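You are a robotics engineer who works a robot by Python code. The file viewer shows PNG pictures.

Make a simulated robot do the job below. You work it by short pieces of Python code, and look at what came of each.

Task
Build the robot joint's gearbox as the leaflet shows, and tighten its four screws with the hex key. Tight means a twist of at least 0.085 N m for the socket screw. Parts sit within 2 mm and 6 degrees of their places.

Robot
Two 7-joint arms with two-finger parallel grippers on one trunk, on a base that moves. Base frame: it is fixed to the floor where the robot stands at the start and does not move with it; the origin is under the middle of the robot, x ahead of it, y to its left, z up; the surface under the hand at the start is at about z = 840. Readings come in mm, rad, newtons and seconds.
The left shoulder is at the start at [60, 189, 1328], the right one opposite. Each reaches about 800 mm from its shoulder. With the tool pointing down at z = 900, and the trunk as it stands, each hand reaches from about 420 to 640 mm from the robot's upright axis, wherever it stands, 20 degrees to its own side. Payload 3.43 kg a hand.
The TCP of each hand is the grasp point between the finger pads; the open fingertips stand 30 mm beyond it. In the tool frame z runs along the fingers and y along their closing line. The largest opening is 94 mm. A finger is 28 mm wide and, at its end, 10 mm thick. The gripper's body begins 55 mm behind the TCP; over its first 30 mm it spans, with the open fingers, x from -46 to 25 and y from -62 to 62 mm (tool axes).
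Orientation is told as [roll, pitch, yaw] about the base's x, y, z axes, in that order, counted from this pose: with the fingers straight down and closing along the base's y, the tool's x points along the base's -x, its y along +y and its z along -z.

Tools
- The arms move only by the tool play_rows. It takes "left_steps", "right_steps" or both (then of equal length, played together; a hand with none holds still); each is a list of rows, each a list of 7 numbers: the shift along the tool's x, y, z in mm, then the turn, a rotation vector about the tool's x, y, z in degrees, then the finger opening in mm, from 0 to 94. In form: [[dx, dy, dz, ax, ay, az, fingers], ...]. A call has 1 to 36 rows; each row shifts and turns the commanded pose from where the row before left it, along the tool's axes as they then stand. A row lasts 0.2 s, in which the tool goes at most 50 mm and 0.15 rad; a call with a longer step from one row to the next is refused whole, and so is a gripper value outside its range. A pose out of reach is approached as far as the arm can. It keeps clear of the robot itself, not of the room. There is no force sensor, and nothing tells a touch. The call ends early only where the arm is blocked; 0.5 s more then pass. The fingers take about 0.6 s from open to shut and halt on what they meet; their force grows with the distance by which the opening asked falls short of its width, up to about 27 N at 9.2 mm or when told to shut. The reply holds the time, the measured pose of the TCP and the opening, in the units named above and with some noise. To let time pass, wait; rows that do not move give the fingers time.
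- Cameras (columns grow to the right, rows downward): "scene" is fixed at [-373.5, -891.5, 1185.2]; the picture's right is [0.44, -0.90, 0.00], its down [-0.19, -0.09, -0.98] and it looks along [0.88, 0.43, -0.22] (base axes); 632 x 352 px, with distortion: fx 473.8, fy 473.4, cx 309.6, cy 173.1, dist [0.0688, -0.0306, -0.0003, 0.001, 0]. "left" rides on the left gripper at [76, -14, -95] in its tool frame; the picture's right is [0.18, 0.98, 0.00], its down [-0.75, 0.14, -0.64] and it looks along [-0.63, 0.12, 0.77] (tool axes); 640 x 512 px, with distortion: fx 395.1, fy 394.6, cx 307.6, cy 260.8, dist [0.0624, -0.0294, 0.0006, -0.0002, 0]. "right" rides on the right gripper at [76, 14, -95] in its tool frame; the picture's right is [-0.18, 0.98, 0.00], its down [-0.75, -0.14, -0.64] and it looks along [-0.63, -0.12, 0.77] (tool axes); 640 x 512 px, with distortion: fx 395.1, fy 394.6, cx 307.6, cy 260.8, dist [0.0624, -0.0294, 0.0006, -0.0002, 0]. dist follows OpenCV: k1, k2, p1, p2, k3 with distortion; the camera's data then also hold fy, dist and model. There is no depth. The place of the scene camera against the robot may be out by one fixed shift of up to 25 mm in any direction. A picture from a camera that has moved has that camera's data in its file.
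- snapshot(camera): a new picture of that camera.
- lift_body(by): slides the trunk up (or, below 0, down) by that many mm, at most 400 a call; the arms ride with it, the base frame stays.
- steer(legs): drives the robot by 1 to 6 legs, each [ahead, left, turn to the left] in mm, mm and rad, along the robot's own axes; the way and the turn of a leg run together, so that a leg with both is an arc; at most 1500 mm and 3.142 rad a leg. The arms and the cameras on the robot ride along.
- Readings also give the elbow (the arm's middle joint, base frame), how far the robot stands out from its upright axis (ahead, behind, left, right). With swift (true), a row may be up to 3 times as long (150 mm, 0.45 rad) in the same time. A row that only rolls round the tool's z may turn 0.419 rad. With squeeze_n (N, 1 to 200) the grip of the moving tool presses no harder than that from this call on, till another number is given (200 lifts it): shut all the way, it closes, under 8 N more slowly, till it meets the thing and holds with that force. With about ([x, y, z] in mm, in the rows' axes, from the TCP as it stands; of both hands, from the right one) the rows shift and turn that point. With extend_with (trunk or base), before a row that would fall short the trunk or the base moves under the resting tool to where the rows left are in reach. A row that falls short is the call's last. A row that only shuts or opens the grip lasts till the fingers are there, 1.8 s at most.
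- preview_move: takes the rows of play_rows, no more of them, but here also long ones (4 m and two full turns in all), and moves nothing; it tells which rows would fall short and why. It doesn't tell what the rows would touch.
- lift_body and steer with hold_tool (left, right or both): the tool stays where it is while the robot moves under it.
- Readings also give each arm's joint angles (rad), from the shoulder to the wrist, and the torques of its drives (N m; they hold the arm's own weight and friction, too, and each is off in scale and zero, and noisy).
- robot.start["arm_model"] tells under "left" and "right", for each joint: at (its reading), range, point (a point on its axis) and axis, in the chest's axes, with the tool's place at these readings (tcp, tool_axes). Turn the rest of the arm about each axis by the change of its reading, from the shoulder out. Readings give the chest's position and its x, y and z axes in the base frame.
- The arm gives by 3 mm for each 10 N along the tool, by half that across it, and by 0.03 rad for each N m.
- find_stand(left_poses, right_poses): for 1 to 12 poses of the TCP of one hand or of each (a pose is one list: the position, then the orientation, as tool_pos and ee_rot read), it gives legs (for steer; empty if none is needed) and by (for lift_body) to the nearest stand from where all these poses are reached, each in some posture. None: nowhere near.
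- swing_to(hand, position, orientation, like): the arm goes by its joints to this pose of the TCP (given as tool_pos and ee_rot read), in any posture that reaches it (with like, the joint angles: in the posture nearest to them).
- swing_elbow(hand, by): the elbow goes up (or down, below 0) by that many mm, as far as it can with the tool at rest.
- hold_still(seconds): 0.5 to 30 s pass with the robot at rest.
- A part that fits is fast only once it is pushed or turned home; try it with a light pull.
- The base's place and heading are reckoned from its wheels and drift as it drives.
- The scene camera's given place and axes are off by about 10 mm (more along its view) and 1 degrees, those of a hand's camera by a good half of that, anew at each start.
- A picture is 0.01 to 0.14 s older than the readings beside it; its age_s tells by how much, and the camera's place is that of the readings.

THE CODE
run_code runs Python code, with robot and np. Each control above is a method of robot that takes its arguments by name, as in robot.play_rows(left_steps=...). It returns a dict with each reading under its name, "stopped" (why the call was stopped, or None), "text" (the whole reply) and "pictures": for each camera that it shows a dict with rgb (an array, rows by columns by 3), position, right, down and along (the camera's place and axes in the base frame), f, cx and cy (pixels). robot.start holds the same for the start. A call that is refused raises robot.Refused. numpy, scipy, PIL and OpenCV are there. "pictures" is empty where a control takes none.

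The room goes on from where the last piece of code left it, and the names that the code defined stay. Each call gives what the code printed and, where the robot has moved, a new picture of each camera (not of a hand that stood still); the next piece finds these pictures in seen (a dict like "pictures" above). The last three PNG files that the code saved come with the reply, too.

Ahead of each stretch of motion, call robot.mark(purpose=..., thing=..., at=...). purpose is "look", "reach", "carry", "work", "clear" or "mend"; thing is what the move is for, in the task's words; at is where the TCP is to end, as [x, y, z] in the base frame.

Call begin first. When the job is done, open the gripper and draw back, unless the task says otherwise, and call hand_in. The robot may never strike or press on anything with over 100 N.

Request:
begin()

```text
The code runs in /workdir/runs/start0.
clock: 0.0
left_tool_pos: [345.2, -61.3, 1137.1]
left_ee_rot: [0.002, 0.001, -0.001]
left_gripper_width: 94.0
left_joint angles: [-0.723, 0.52, 0.222, 1.871, 0.0, 0.529, 0.723]
left_joint torques: [0.52, -11.61, -7.39, -3.52, -0.05, 0.1, 0.19]
left_elbow: [220.9, 51.9, 1559.5]
right_tool_pos: [301.8, -358.0, 1140.8]
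right_ee_rot: [0.001, 0.003, 0.0]
right_gripper_width: 94.1
right_joint angles: [0.607, 0.248, 0.401, 2.122, 0.0, 0.37, -0.606]
right_joint torques: [-0.33, -10.22, -5.65, -2.72, -0.11, 0.1, 0.15]
right_elbow: [195.0, -280.6, 1586.8]
trunk travel left (down, up): [-900.0, 90.0]
robot x, y, heading: [-1.3, -2.9, -0.002]
stands out: [400.0, 230.0, 280.0, 419.0]
chest position: [2.3, -2.0, 1328.2]
chest axes: [[1.0, 0.0, -0.0011], [0.0, 1.0, 0.0013], [0.0011, -0.0013, 1.0]]
at 0 s; pictures: scene, right, left
```

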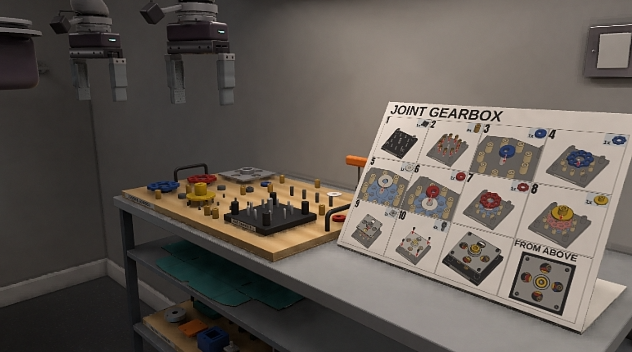

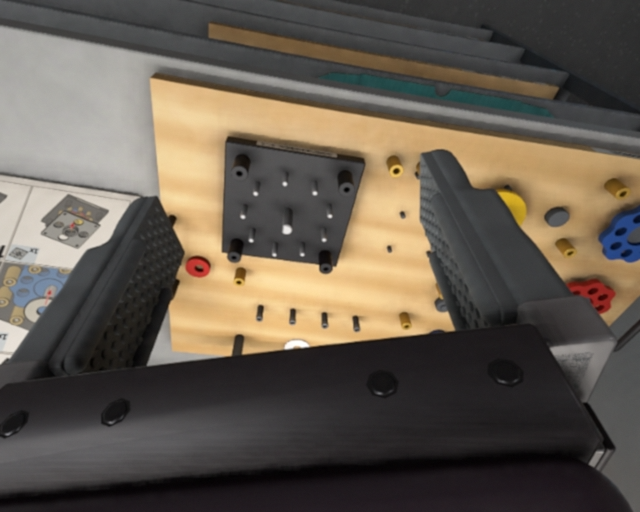

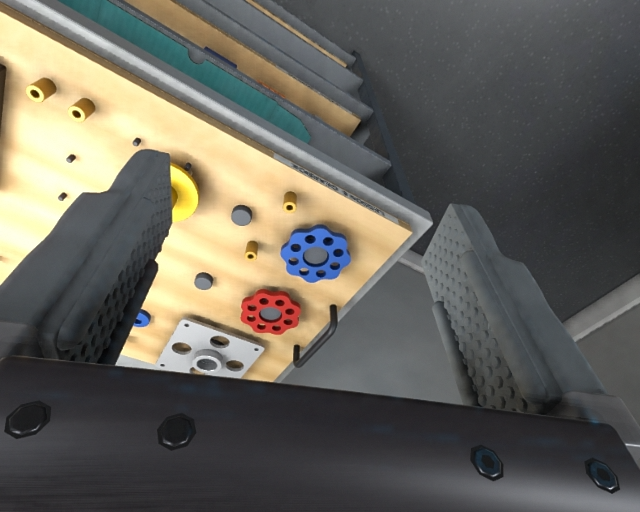

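```python
from PIL import Image
import cv2, os
print(robot.start.keys())
P=robot.start['pictures']
for k,v in P.items():
    print(k,{a:(b if a!='rgb' else b.shape) for a,b in v.items()})
print(robot.start['arm_model'])
def save(img,name,box=None,s=1):
    im=Image.fromarray(img)
    if box: im=im.crop(box)
    im=im.resize((int(im.width*s),int(im.height*s)),Image.BICUBIC)
    im.save(name)
save(P['scene']['rgb'],'a.png',(330,90,632,340),5)
save(P['scene']['rgb'],'b.png',(110,140,380,270),5)
print(os.getcwd(), os.listdir('.'))
```

```text
dict_keys(['stopped', 'text', 'clock', 'left_tool_pos', 'left_ee_rot', 'left_gripper_width', 'left_joint angles', 'left_joint torques', 'left_elbow', 'right_tool_pos', 'right_ee_rot', 'right_gripper_width', 'right_joint angles', 'right_joint torques', 'right_elbow', 'trunk travel left (down, up)', 'robot x, y, heading', 'stands out', 'chest position', 'chest axes', 'pictures', 'arm_model'])
scene {'position': array([-373.5, -891.5, 1185.2]), 'right': array([ 0.4372, -0.8994,  0.    ]), 'down': array([-0.1939, -0.0942, -0.9765]), 'along': array([ 0.8782,  0.4269, -0.2155]), 'f': 473.8, 'cx': 309.6, 'cy': 173.1, 'fy': 473.4, 'dist': array([ 0.0688, -0.0306, -0.0003,  0.001 ,  0.    ]), 'model': 'radial', 'age_s': 0.104, 'rgb': (352, 632, 3)}
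right {'position': array([ 225.6, -342.9, 1236.9]), 'right': array([1.855e-01, 9.826e-01, 6.000e-04]), 'down': array([ 0.7543, -0.1428,  0.6409]), 'along': array([ 0.6298, -0.1184, -0.7677]), 'f': 395.1, 'cx': 307.6, 'cy': 260.8, 'fy': 394.6, 'dist': array([ 0.0624, -0.0294,  0.0006, -0.0002,  0.    ]), 'model': 'radial', 'age_s': 0.091, 'rgb': (512, 640, 3)}
left {'position': array([ 267.9,  -76.9, 1231.4]), 'right': array([-0.185 ,  0.9827,  0.0018]), 'down': array([0.7542, 0.1408, 0.6413]), 'along': array([ 0.63  ,  0.1199, -0.7673]), 'f': 395.1, 'cx': 307.6, 'cy': 260.8, 'fy': 394.6, 'dist': array([ 0.0624, -0.0294,  0.0006, -0.0002,  0.    ]), 'model': 'radial', 'age_s': 0.105, 'rgb': (512, 640, 3)}
{'left': {'at': [-0.72204, 0.52011, 0.22166, 1.87117, 0.00017, 0.52849, 0.72187], 'range': [[-2.25147, 2.25147], [-0.31416, 2.70526], [-0.45379, 1.65806], [0.03491, 2.56563], [-2.86234, 2.86234], [-2.00713, 0.95993], [-3.00197, 3.00197]], 'point': [[58.6, 190.4, -99.8], [58.5, 190.5, 0.2], [117.6, 138.6, 138.1], [217.1, 50.9, 232.0], [272.4, 2.2, 174.9], [342.2, -59.4, 16.2], [342.3, -59.5, -53.8]], 'axis': [[-0.0011, 0.0013, 1.0], [0.661, 0.7504, -0.0002], [0.661, 0.7504, -0.0002], [0.661, 0.7504, -0.0002], [-0.3796, 0.3346, 0.8625], [0.6608, 0.7505, -0.0003], [-0.0013, 0.0015, 1.0]], 'slides': [False, False, False, False, False, False, False], 'tcp': [342.5, -59.7, -188.8], 'tool_axes': [[-1.0, 0.0, -0.0013], [0.0, 1.0, -0.0015], [0.0013, -0.0015, -1.0]]}, 'right': {'at': [0.6065, 0.24731, 0.40125, 2.12249, -0.0007, 0.37036, -0.60615], 'range': [[-2.25147, 2.25147], [-0.31416, 2.70526], [-0.45379, 1.65806], [0.03491, 2.56563], [-2.86234, 2.86234], [-2.00713, 0.95993], [-3.00197, 3.00197]], 'point': [[58.6, -187.3, -99.3], [58.5, -187.1, 0.7], [90.3, -209.1, 154.7], [191.7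, -279.4, 260.5], [244.0, -315.8, 192.5], [299.0, -354.0, 21.1], [299.0, -354.1, -48.9]], 'axis': [[0.0011, -0.0013, -1.0], [0.5701, 0.8216, -0.0004], [0.5701, 0.8216, -0.0004], [0.5701, 0.8216, -0.0004], [0.2986, -0.2076, -0.9315], [0.5696, 0.8219, -0.0006], [0.0012, -0.0016, -1.0]], 'slides': [False, False, False, False, False, False, False], 'tcp': [299.2, -354.3, -183.9], 'tool_axes': [[-1.0, -0.0001, -0.0012], [-0.0001, 1.0, -0.0016], [0.0012, -0.0016, -1.0]]}}
/workdir/runs/start0 ['now.json', '.link', '.new', 'a.png', '.mark', '.shown', 'printed.txt', 'pics', 'b.png']
at 0 s; pictures: a.png, b.png
```

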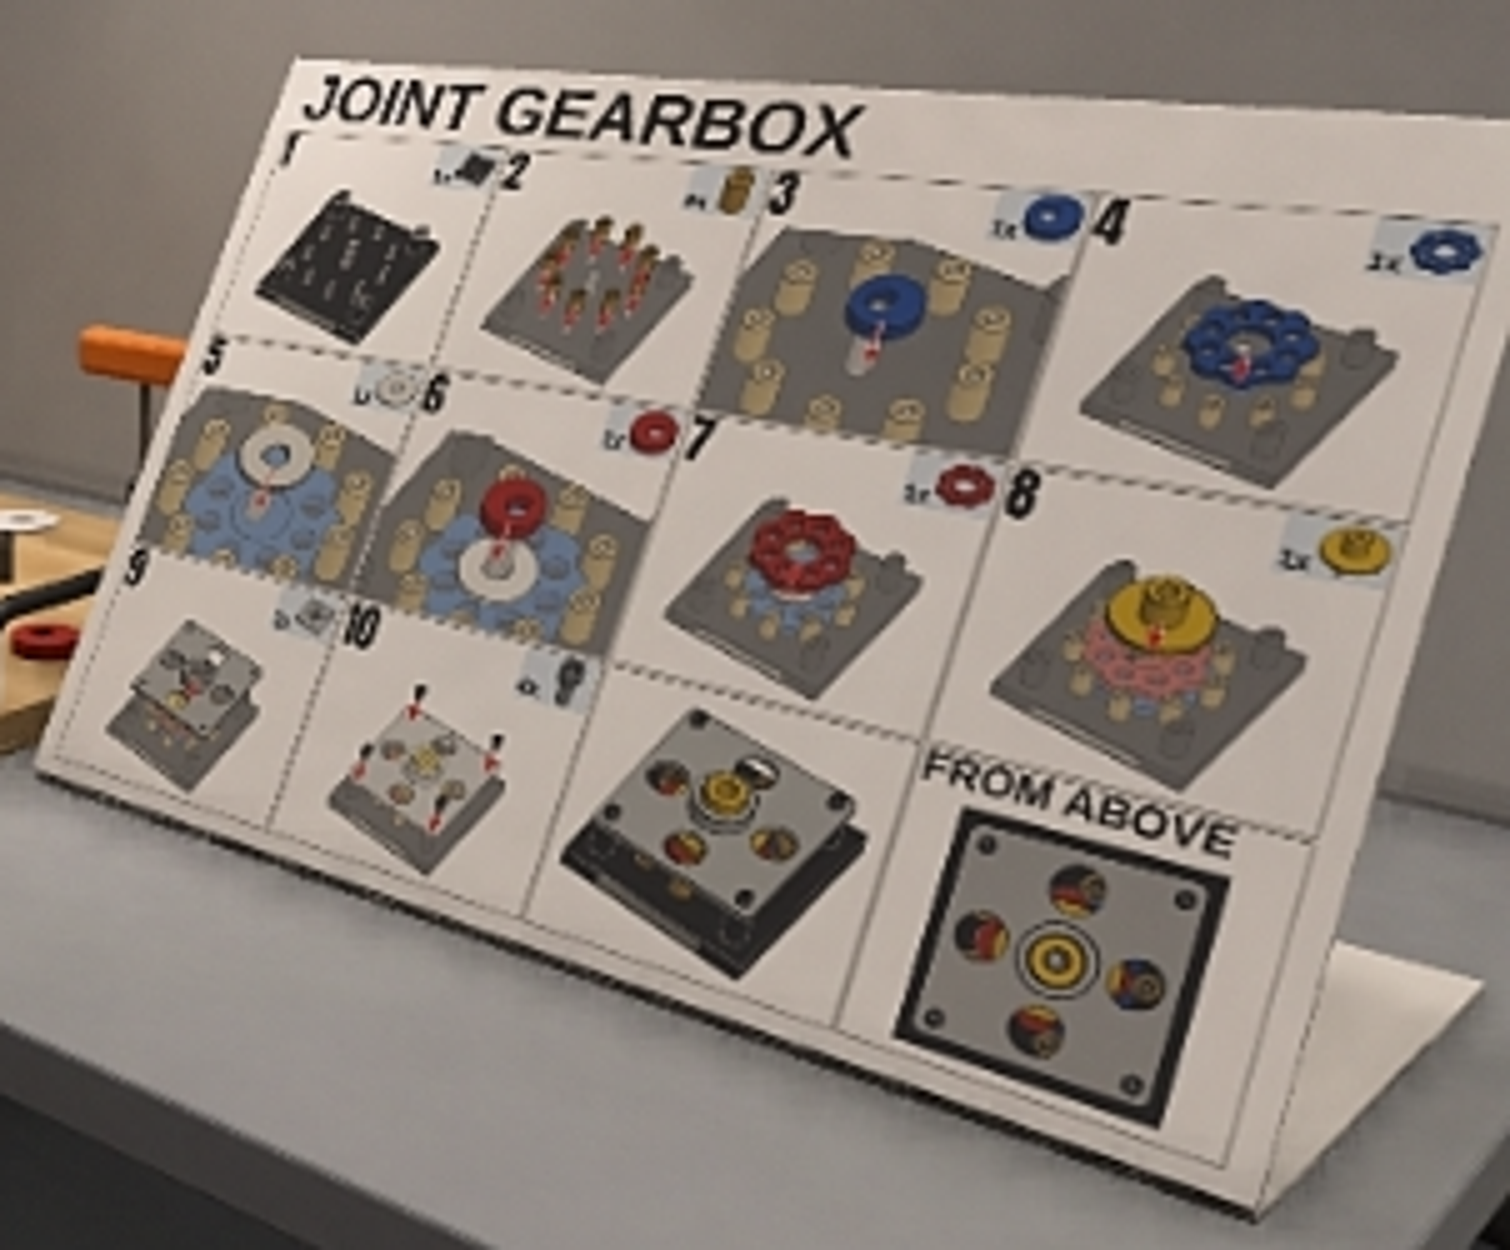

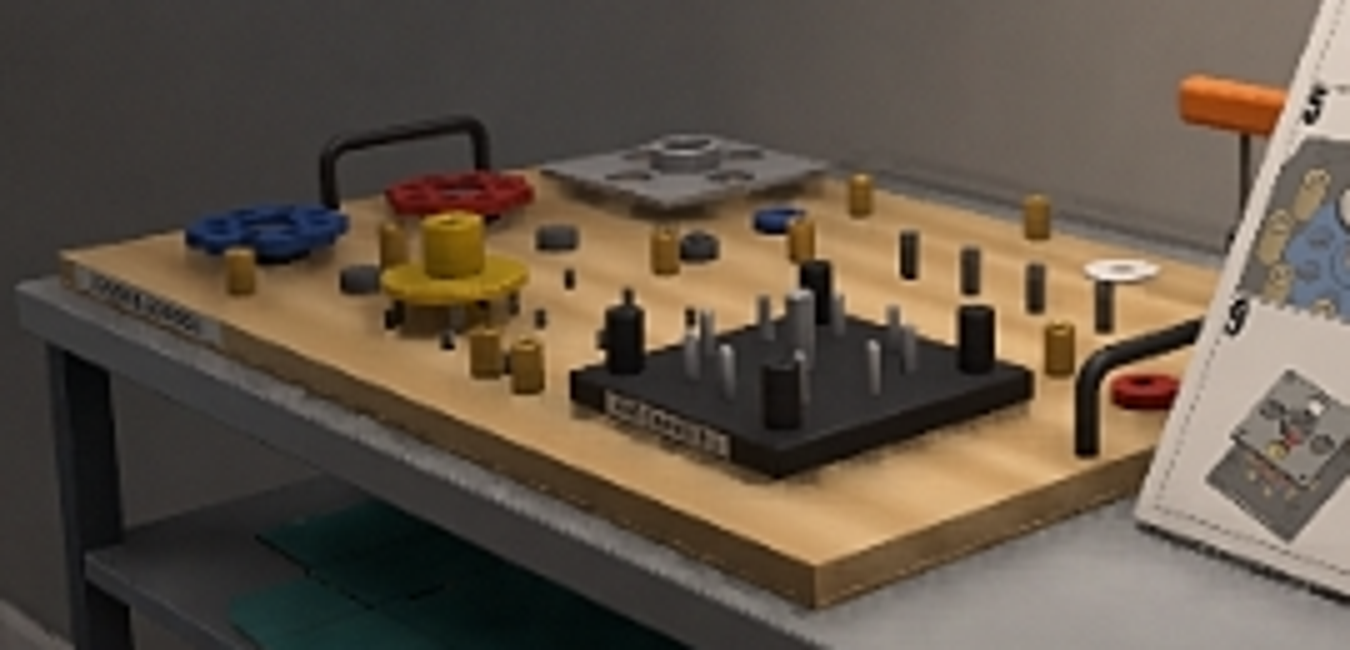

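```python
def avg(cam,n=8):
    acc=None
    for i in range(n):
        r=robot.snapshot(camera=cam)
        p=r['pictures'][cam]
        acc=p['rgb'].astype(float) if acc is None else acc+p['rgb']
    p=dict(p); p['rgb']=np.clip(acc/n+.5,0,255).astype(np.uint8); p['f32']=acc/n
    return p
S0=avg('scene',12);L0=avg('left');R0=avg('right')
print(robot.snapshot(camera='left')['text'])
save(R0['rgb'],'a.png',(140,50,640,370),3)
save(L0['rgb'],'b.png',(0,50,440,400),3)
save(S0['rgb'],'c.png',(330,90,632,340),5)
```

```text
taken
at 0 s; pictures: a.png, b.png, c.png
```

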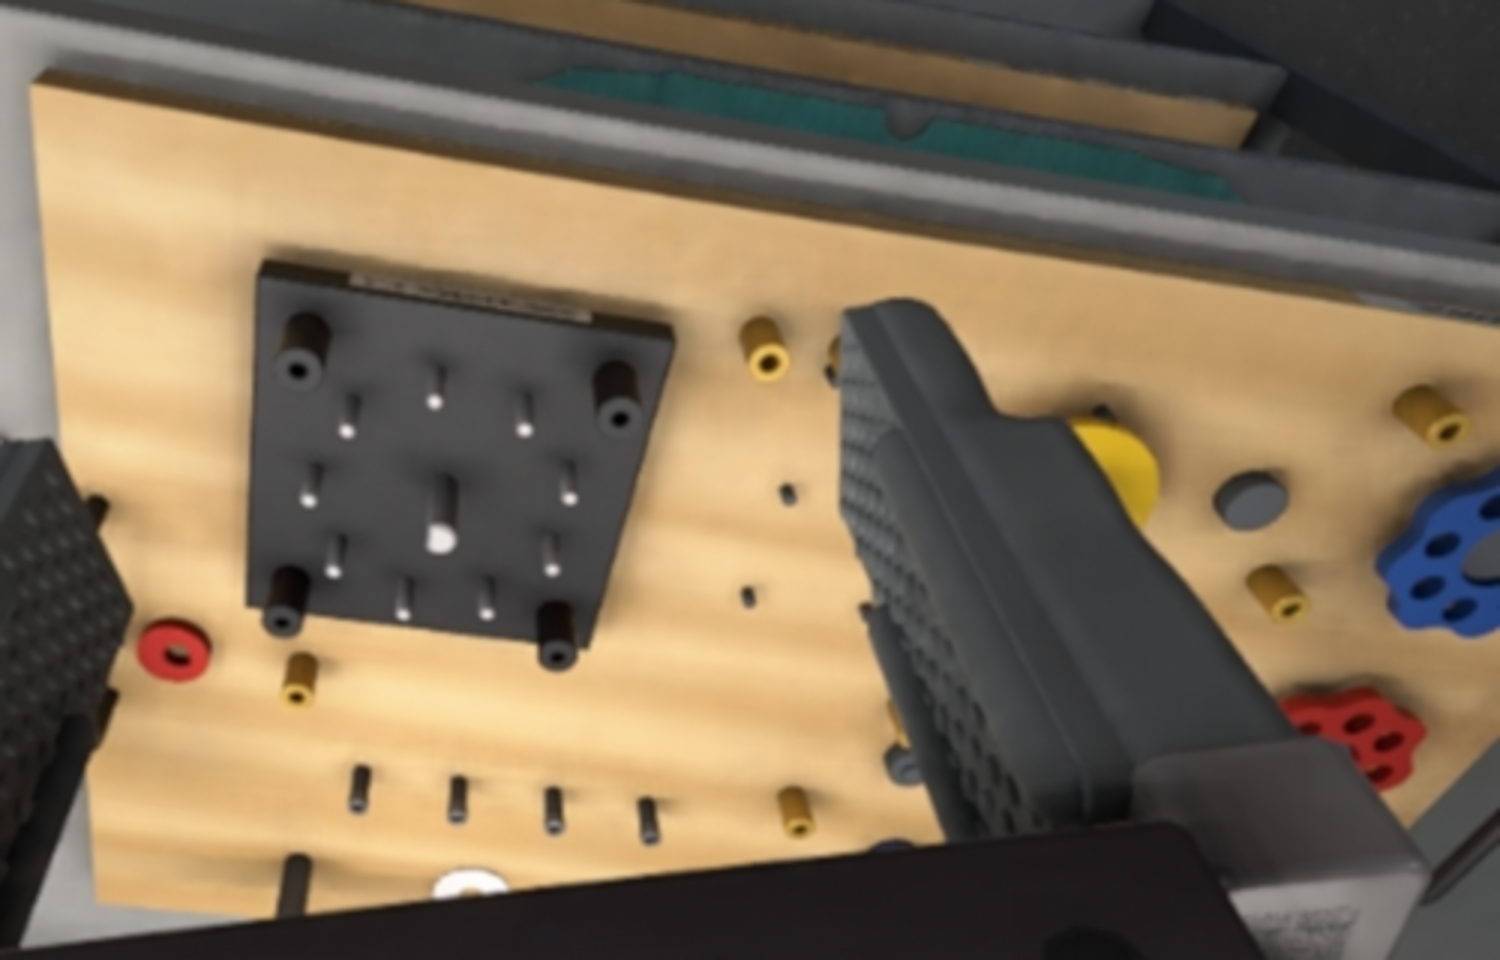

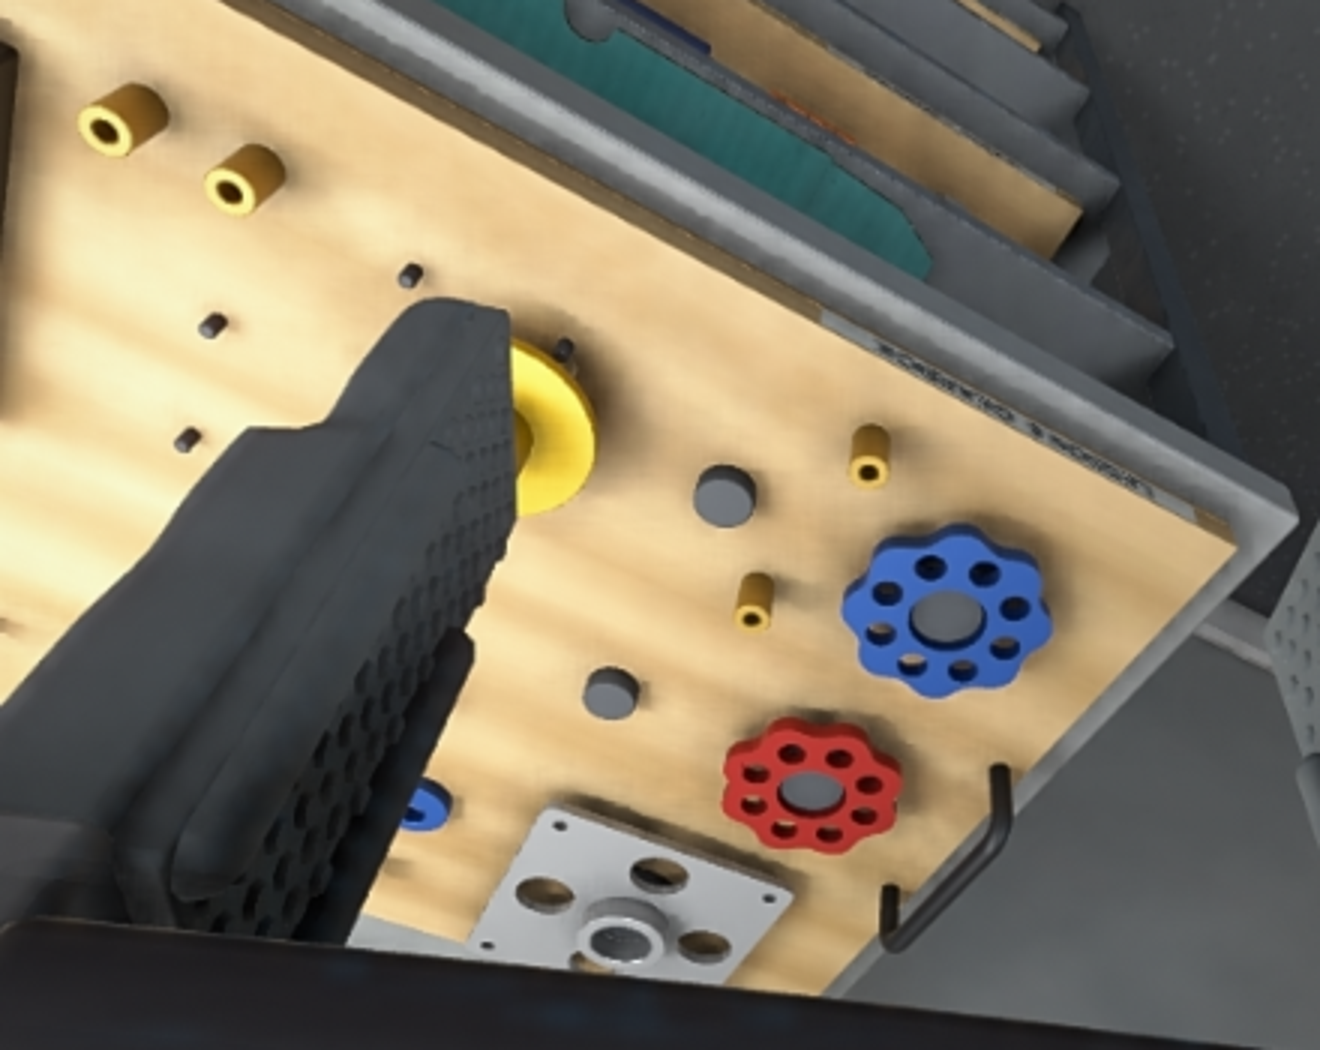

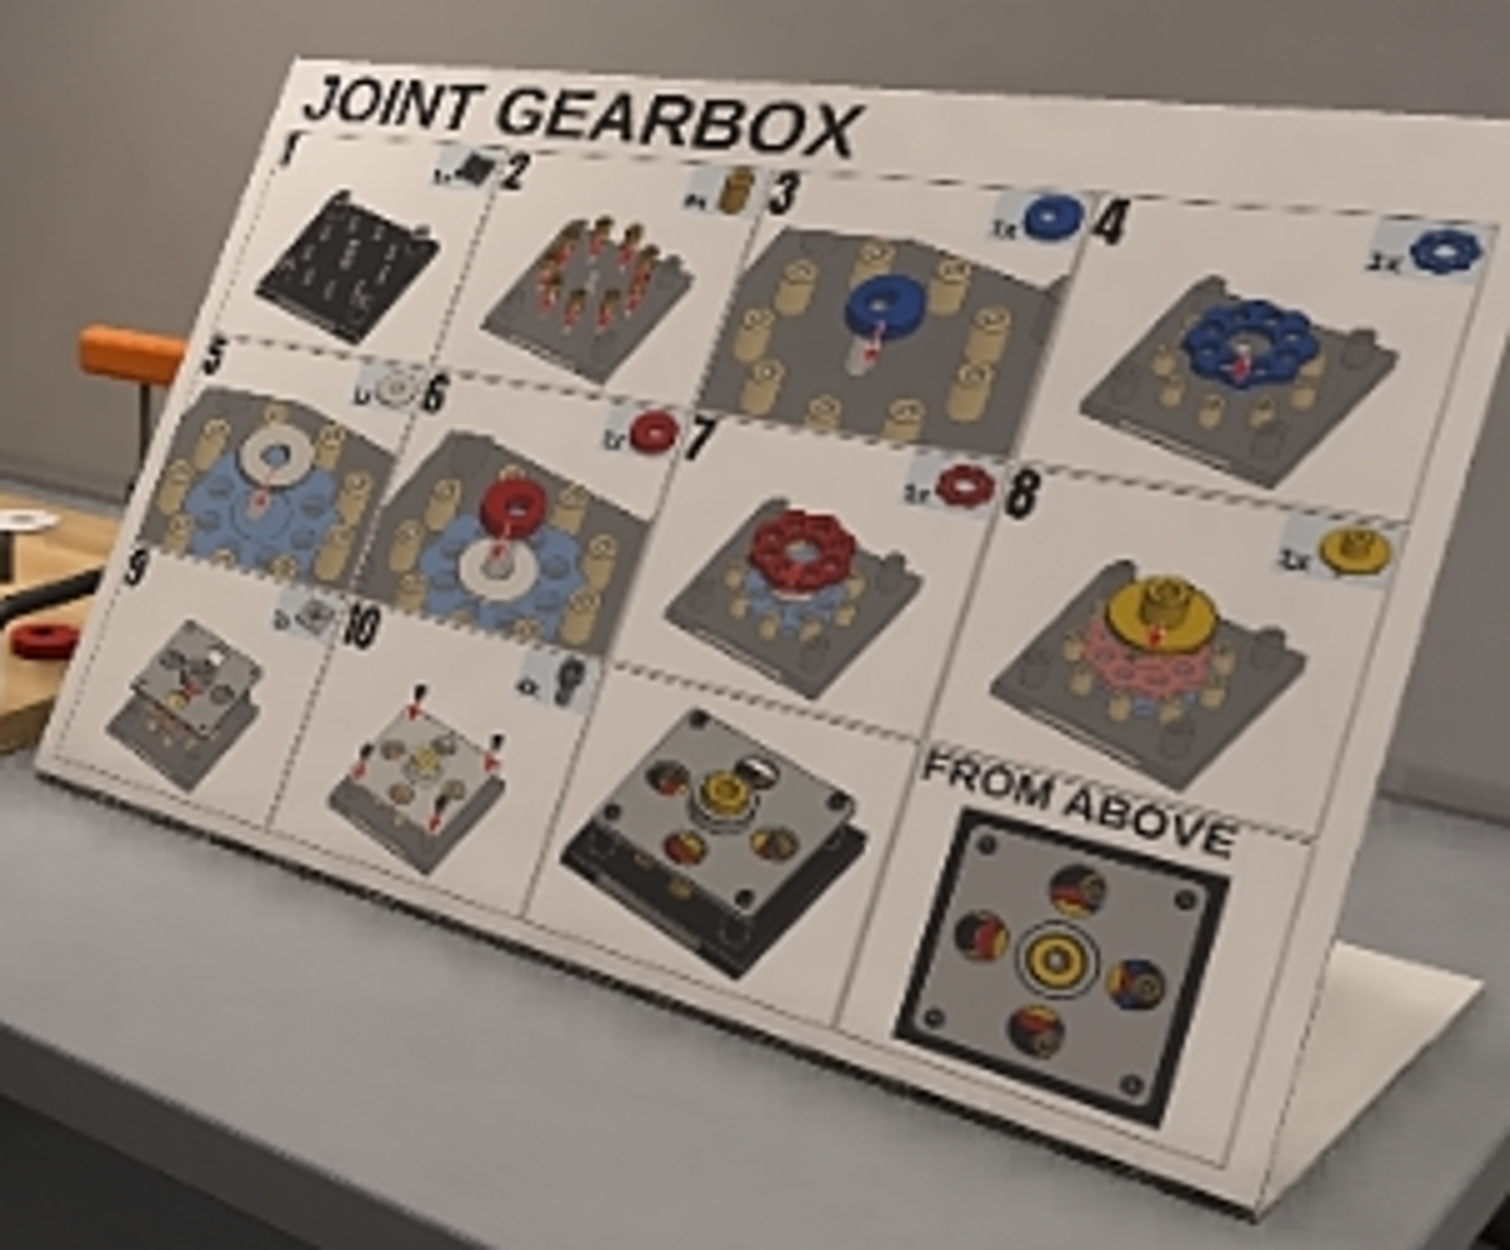

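```python
from scipy.spatial.transform import Rotation as Rot
from scipy.optimize import least_squares
np.set_printoptions(precision=2,suppress=True,linewidth=160)
def Kof(p): return np.array([[p['f'],0,p['cx']],[0,p['fy'],p['cy']],[0,0,1.]])
def Rc(p):
    R=np.array([p['right'],p['down'],p['along']]).T
    U,_,Vt=np.linalg.svd(R); return U@Vt
def ray(p,uv):
    uv=np.array(uv,float).reshape(-1,1,2)
    n=cv2.undistortPointsIter(uv,Kof(p),np.array(p['dist']),None,None,(3,50,1e-9)).reshape(-1,2)
    d=np.c_[n,np.ones(len(n))]@Rc(p).T
    d/=np.linalg.norm(d,axis=1,keepdims=True)
    return d if len(d)>1 else d[0]
def proj(p,X):
    X=np.array(X,float); one=X.ndim==1; X=X.reshape(-1,3)
    c=(X-p['position'])@Rc(p)
    x=c[:,0]/c[:,2];y=c[:,1]/c[:,2]; k1,k2,p1,p2,k3=p['dist']
    r2=x*x+y*y; g=1+k1*r2+k2*r2**2+k3*r2**3
    xd=x*g+2*p1*x*y+p2*(r2+2*x*x); yd=y*g+p1*(r2+2*y*y)+2*p2*x*y
    o=np.c_[p['f']*xd+p['cx'],p['fy']*yd+p['cy']]
    return o[0] if one else o
def onz(p,uv,z):
    d=ray(p,uv); o=np.array(p['position'])
    return o+d*((z-o[2])/d[...,2])[...,None]
def tri(obs):
    A=np.zeros((3,3));b=np.zeros(3)
    for p,uv in obs:
        d=ray(p,uv);M=np.eye(3)-np.outer(d,d);A+=M;b+=M@p['position']
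    X=np.linalg.solve(A,b)
    return X,[np.round(proj(p,X)-uv,1) for p,uv in obs]
Ru=lambda x,y:((x+.5)/3-.5+140,(y+.5)/3-.5+50)
Lu=lambda x,y:((x+.5)/3-.5,(y+.5)/3-.5+50)
Su=lambda x,y:((x+.5)/5-.5+110,(y+.5)/5-.5+140)
for n,r,l,s in [('rollA',(768,362),(104,130),(527,343)),('rollC',(1447,429),(869,471),(240,253)),('rollD',(1289,608),(752,617),(393,228)),('grey',(1255,503),(724,500),(360,272)),('peg',(789,497),(207,329),(628,292)),('peg2',(749,599),(183,443),(692,312))]:
    print(n,tri([(R0,Ru(*r)),(L0,Lu(*l))]),tri([(R0,Ru(*r)),(L0,Lu(*l)),(S0,Su(*s))]))
for n,r,s in [('corner',(33,83),(818,567)),('base',(258,273),(778,450)),('base',(675,340),(571,373)),('base',(248,606),(1033,372)),('shaft',(441,540),(801,293)),('post',(298,370),(782,367)),('post',(619,417),(625,310)),('post',(282,621),(977,310)),('post',(557,657),(816,263))]:
    print(n,tri([(R0,Ru(*r)),(S0,Su(*s))]))
print(tri([(L0,Lu(1237,546)),(S0,Su(60,254))]))
```

```text
rollA (array([ 425.77, -289.27,  866.58]), [array([ 0.1, -1.8]), array([-0.4,  2.1])]) (array([ 416.57, -284.24,  887.85]), [array([ 8.7, -1.2]), array([-10.2,   0.3]), array([0.9, 2.2])])
rollC (array([505.04, -52.8 , 855.7 ]), [array([ 0.2, -1.7]), array([-0.4,  1.5])]) (array([486.66, -60.92, 885.06]), [array([15.1, -1.3]), array([-6.5,  0.7]), array([1.5, 2.4])])
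rollD (array([581.61, -88.77, 856.45]), [array([-0., -1.]), array([-0.3,  1. ])]) (array([558.61, -94.61, 885.18]), [array([12.2, -0.1]), array([-6.3,  0.8]), array([1.2, 2.3])])
grey (array([ 534.78, -105.26,  844.88]), [array([ 0. , -1.2]), array([-0.3,  1.1])]) (array([ 515.05, -109.91,  874.18]), [array([12.6, -0.5]), array([-6.7,  0.5]), array([1.3, 2.4])])
peg (array([ 494.49, -281.46,  850.06]), [array([ 0., -1.]), array([-0.3,  1.1])]) (array([ 480.45, -279.21,  884.5 ]), [array([7.7, 5.5]), array([-17.8,   4.3]), array([-3.8,  6.1])])
peg2 (array([ 543.61, -299.16,  848.73]), [array([-0. , -0.7]), array([-0.2,  0.7])]) (array([ 527.52, -293.56,  873.06]), [array([7.4, 0.8]), array([-9. ,  0.6]), array([0.3, 2.5])])
corner (array([ 299.22, -493.77,  870.34]), [array([-0. ,  0.1]), array([-0.,  0.])])
base (array([ 357.35, -443.32,  887.57]), [array([ 0.3, -0.5]), array([ 0.2, -0.1])])
base (array([ 400.22, -319.47,  889.64]), [array([ 1.6, -2.1]), array([ 1.1, -0.4])])
base (array([ 481.99, -489.64,  888.33]), [array([-0.7,  1.1]), array([-0.5,  0.5])])
shaft (array([ 440.64, -404.08,  923.26]), [array([-0.1,  0.2]), array([-0.1,  0.1])])
post (array([ 378.07, -433.48,  913.4 ]), [array([ 0.5, -0.8]), array([ 0.4, -0.2])])
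post (array([ 408.72, -340.71,  917.13]), [array([ 1.1, -1.5]), array([ 0.7, -0.3])])
post (array([ 471.03, -469.01,  915.29]), [array([-0.8,  1.3]), array([-0.6,  0.5])])
post (array([ 501.46, -375.63,  918.37]), [array([-0.1,  0.2]), array([-0.1,  0.1])])
(array([503.24,  85.76, 869.67]), [array([-1.3,  1.1]), array([-0.7,  0.2])])
at 0 s; pictures: none, as the robot has not moved
```

```python
def ortho(p,c,half,z,res,ang=0.0,src=None):
    # top view: image up = +u (rotated x), image left = +v
    hu,hv=half if np.ndim(half) else (half,half)
    us=np.arange(hu,-hu,-res); vs=np.arange(hv,-hv,-res)
    V,U=np.meshgrid(vs,us); ca,sa=np.cos(ang),np.sin(ang)
    X=np.c_[(c[0]+U*ca-V*sa).ravel(),(c[1]+U*sa+V*ca).ravel(),np.full(U.size,z)]
    uv=proj(p,X).astype(np.float32)
    return cv2.remap(p['rgb'] if src is None else src,uv[:,0].reshape(U.shape),uv[:,1].reshape(U.shape),cv2.INTER_CUBIC)
def grid(img,c,half,res,step=50):
    hu,hv=half if np.ndim(half) else (half,half)
    img=img.copy()
    for x in np.arange(np.ceil((c[0]-hu)/step)*step,c[0]+hu,step):
        r=int((c[0]+hu-x)/res); cv2.line(img,(0,r),(img.shape[1],r),(0,255,255),1); cv2.putText(img,'%d'%x,(2,r-2),0,.45,(255,0,0),1)
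    for y in np.arange(np.ceil((c[1]-hv)/step)*step,c[1]+hv,step):
        q=int((c[1]+hv-y)/res); cv2.line(img,(q,0),(q,img.shape[0]),(0,255,255),1); cv2.putText(img,'%d'%y,(q+2,12),0,.45,(255,0,0),1)
    return img
c=(560,-260);h=(300,400)
save(grid(ortho(R0,c,h,845,.7),c,h,.7),'a.png'); save(grid(ortho(L0,c,h,845,.7),c,h,.7),'b.png')
r=[robot.snapshot(camera='right') for i in range(6)]
print(r[0].keys())
for q in r: print(q['pictures']['right']['position'],q['pictures']['right']['along']*100,q.get('right_tool_pos'))
print([m for m in dir(robot) if not m.startswith('_')])
save(R0['rgb'],'c.png',(0,160,160,400),5)
```

```text
dict_keys(['stopped', 'text', 'taken', 'pictures'])
[ 225.6 -342.9 1236.9] [ 62.98 -11.84 -76.77] None
[ 225.6 -342.9 1236.9] [ 62.98 -11.84 -76.77] None
[ 225.6 -342.9 1236.9] [ 62.98 -11.84 -76.77] None
[ 225.6 -342.9 1236.9] [ 62.98 -11.84 -76.77] None
[ 225.6 -342.9 1236.9] [ 62.98 -11.84 -76.77] None
[ 225.6 -342.9 1236.9] [ 62.98 -11.84 -76.77] None
['Refused', 'start']
at 0 s; pictures: a.png, b.png, c.png
```

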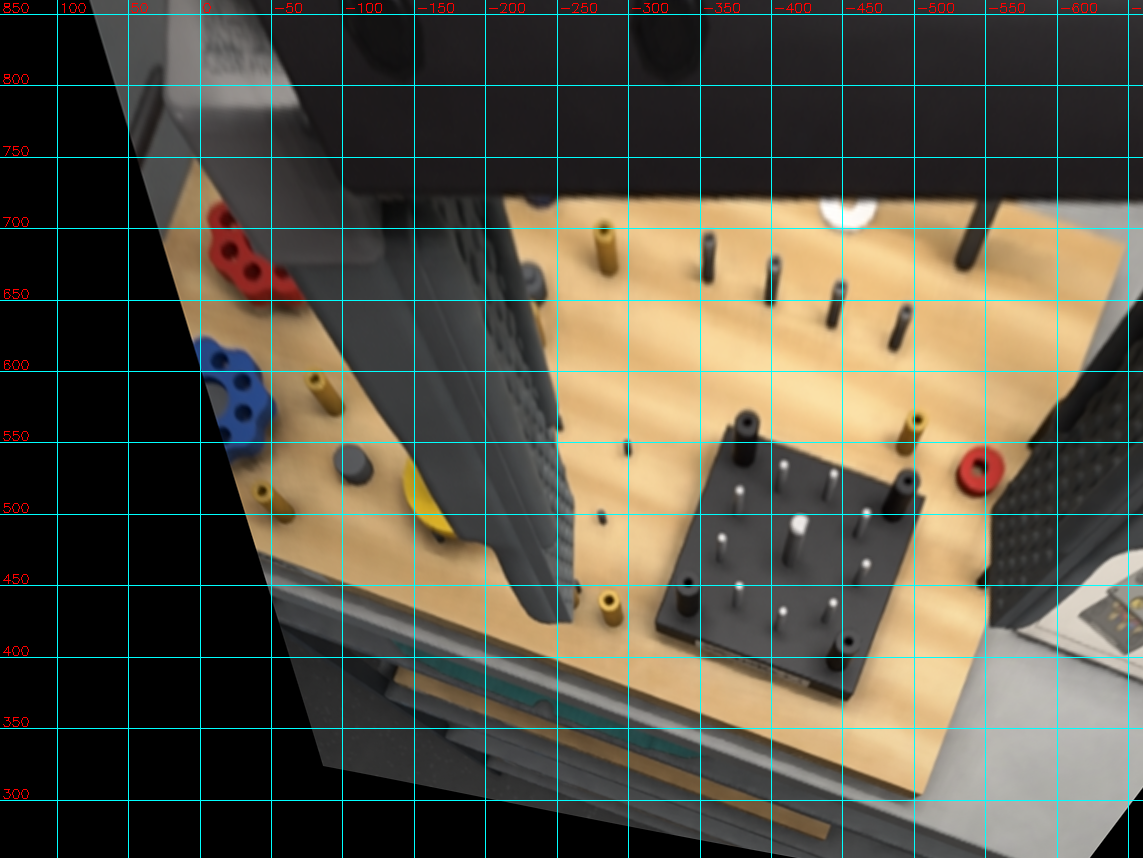

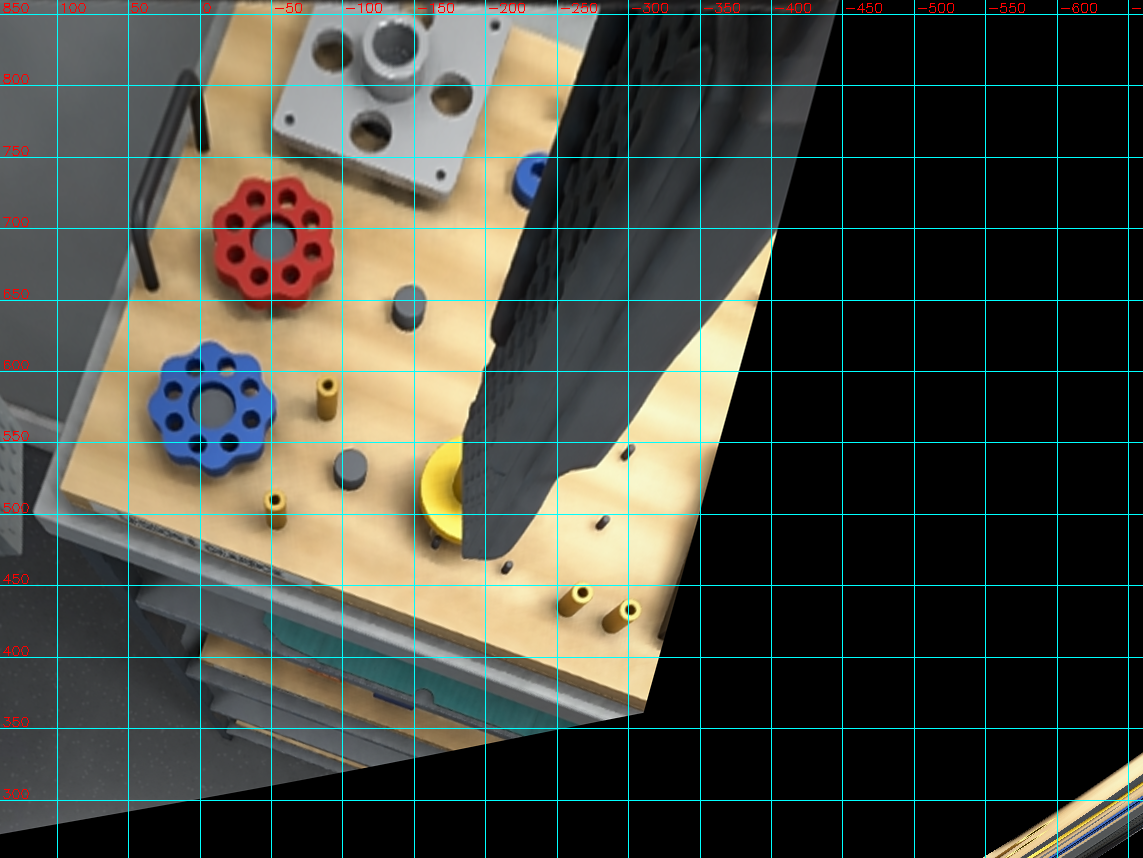

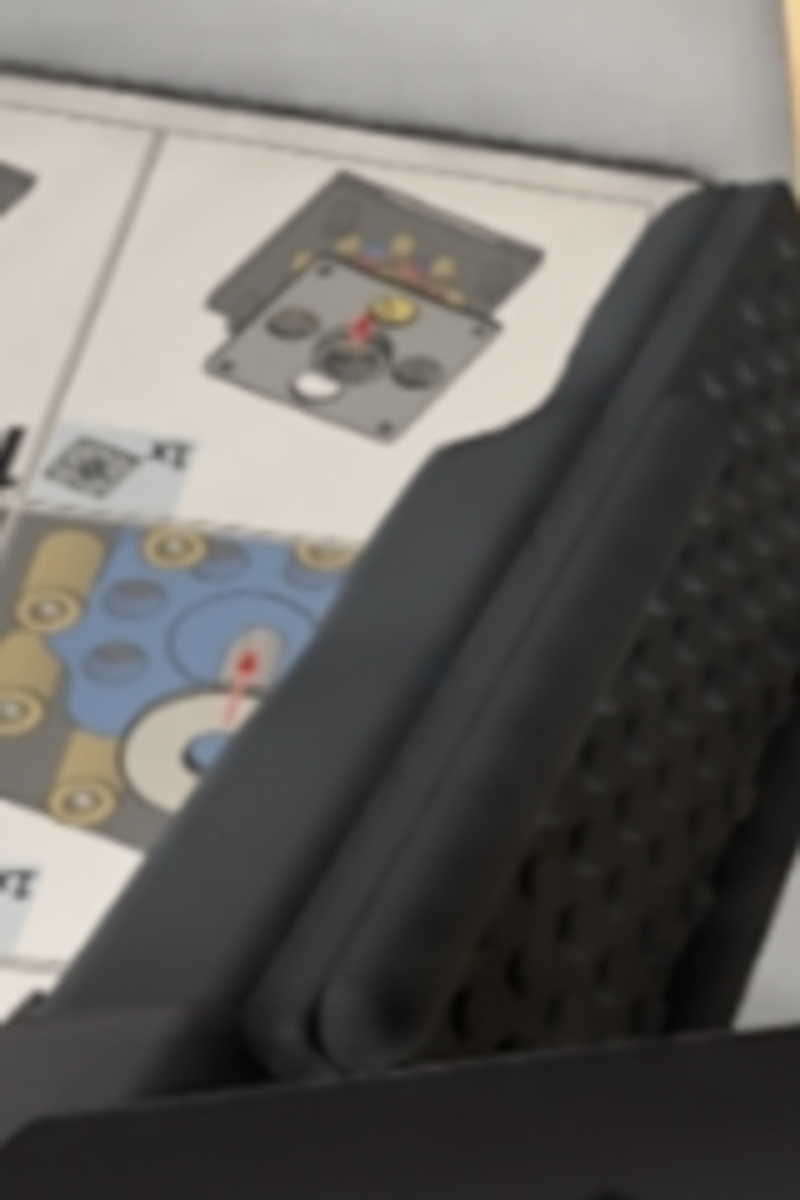

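```python
yw=-0.343
def ps(L,z=880,y=yw): return [[a,b,z,0,0,y] for a,b in L]
allp=[(465,-413),(425,-287),(498,-53),(545,-494),(785,-245),(735,-375),(690,-450),(570,-8),(685,-50),(790,-135)]
for name,kw in [('key',dict(right_poses=ps([(675,-535)],990))),('key+base',dict(right_poses=ps([(675,-535),(465,-413)],990))),('far',dict(right_poses=ps([(785,-245),(465,-413)]))),('allR',dict(right_poses=ps(allp))),('allL',dict(left_poses=ps(allp))),('farL',dict(left_poses=ps([(785,-245),(465,-413)]))),('near',dict(right_poses=ps([(425,-287),(465,-413),(498,-53)]))),('veryfar',dict(right_poses=ps([(1000,-245)])))]:
    try:
        r=robot.find_stand(**kw); print(name,r['text'])
    except Exception as e: print(name,'ERR',e)
```

```text
key legs: [[75.0, -300.0, 0.0], [0.0, 0.0, 1.047]]
by: 0.0
key+base legs: [[75.0, -300.0, 0.0], [0.0, 0.0, 1.047]]
by: 0.0
far legs: [[150.0, -75.0, 0.0], [0.0, 0.0, 1.047]]
by: -100.0
allR legs: [[150.0, -75.0, 0.0], [0.0, 0.0, 1.047]]
by: -100.0
allL legs: [[75.0, -150.0, 0.0], [0.0, 0.0, -1.571]]
by: -200.0
farL legs: [[150.0, 0.0, 0.0], [0.0, 0.0, -1.571]]
by: -200.0
near legs: []
by: -200.0
veryfar legs: [[750.0, 375.0, 0.0]]
by: -200.0
at 0 s; pictures: scene
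```

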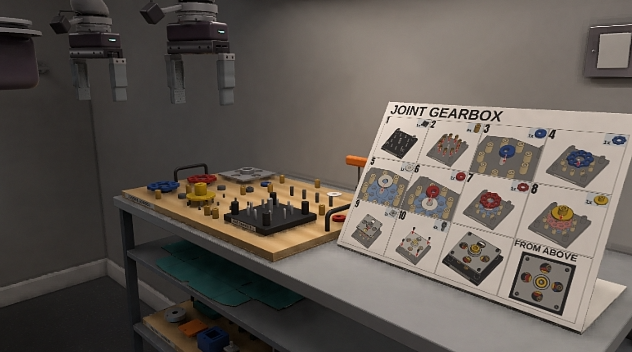

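```python
Su2=lambda x,y:((x+.5)/5-.5+330,(y+.5)/5-.5+90)
def rect(img,quad,W,H):
    M=cv2.getPerspectiveTransform(np.float32([[0,0],[W,0],[W,H],[0,H]]),np.float32(quad))
    return cv2.warpPerspective(img,M,(W,H),flags=cv2.WARP_INVERSE_MAP|cv2.INTER_LANCZOS4)
q=[Su2(296,130),Su2(1497,225),Su2(1224,1167),Su2(55,757)]
im=rect(S0['rgb'],q,2400,1560)
save(im,'a.png',(1200,0,2400,1040),1.2); save(im,'b.png',(0,0,1200,1040),1.2); save(im,'c.png',(1200,1000,2400,1560),1.3)
for n,uv in [('BL',(36,772)),('BR',(1257,1220)),('back',(1484,983))]:
    print(n,onz(S0,Su2(*uv),855))
print(onz(S0,Su(818,607),855))
```

```text
BL [ 425.01 -561.51  855.  ]
BR [ 275.05 -956.93  855.  ]
back [  459.77 -1025.81   855.  ]
[ 300.19 -492.99  855.  ]
at 0 s; pictures: a.png, b.png, c.png
```

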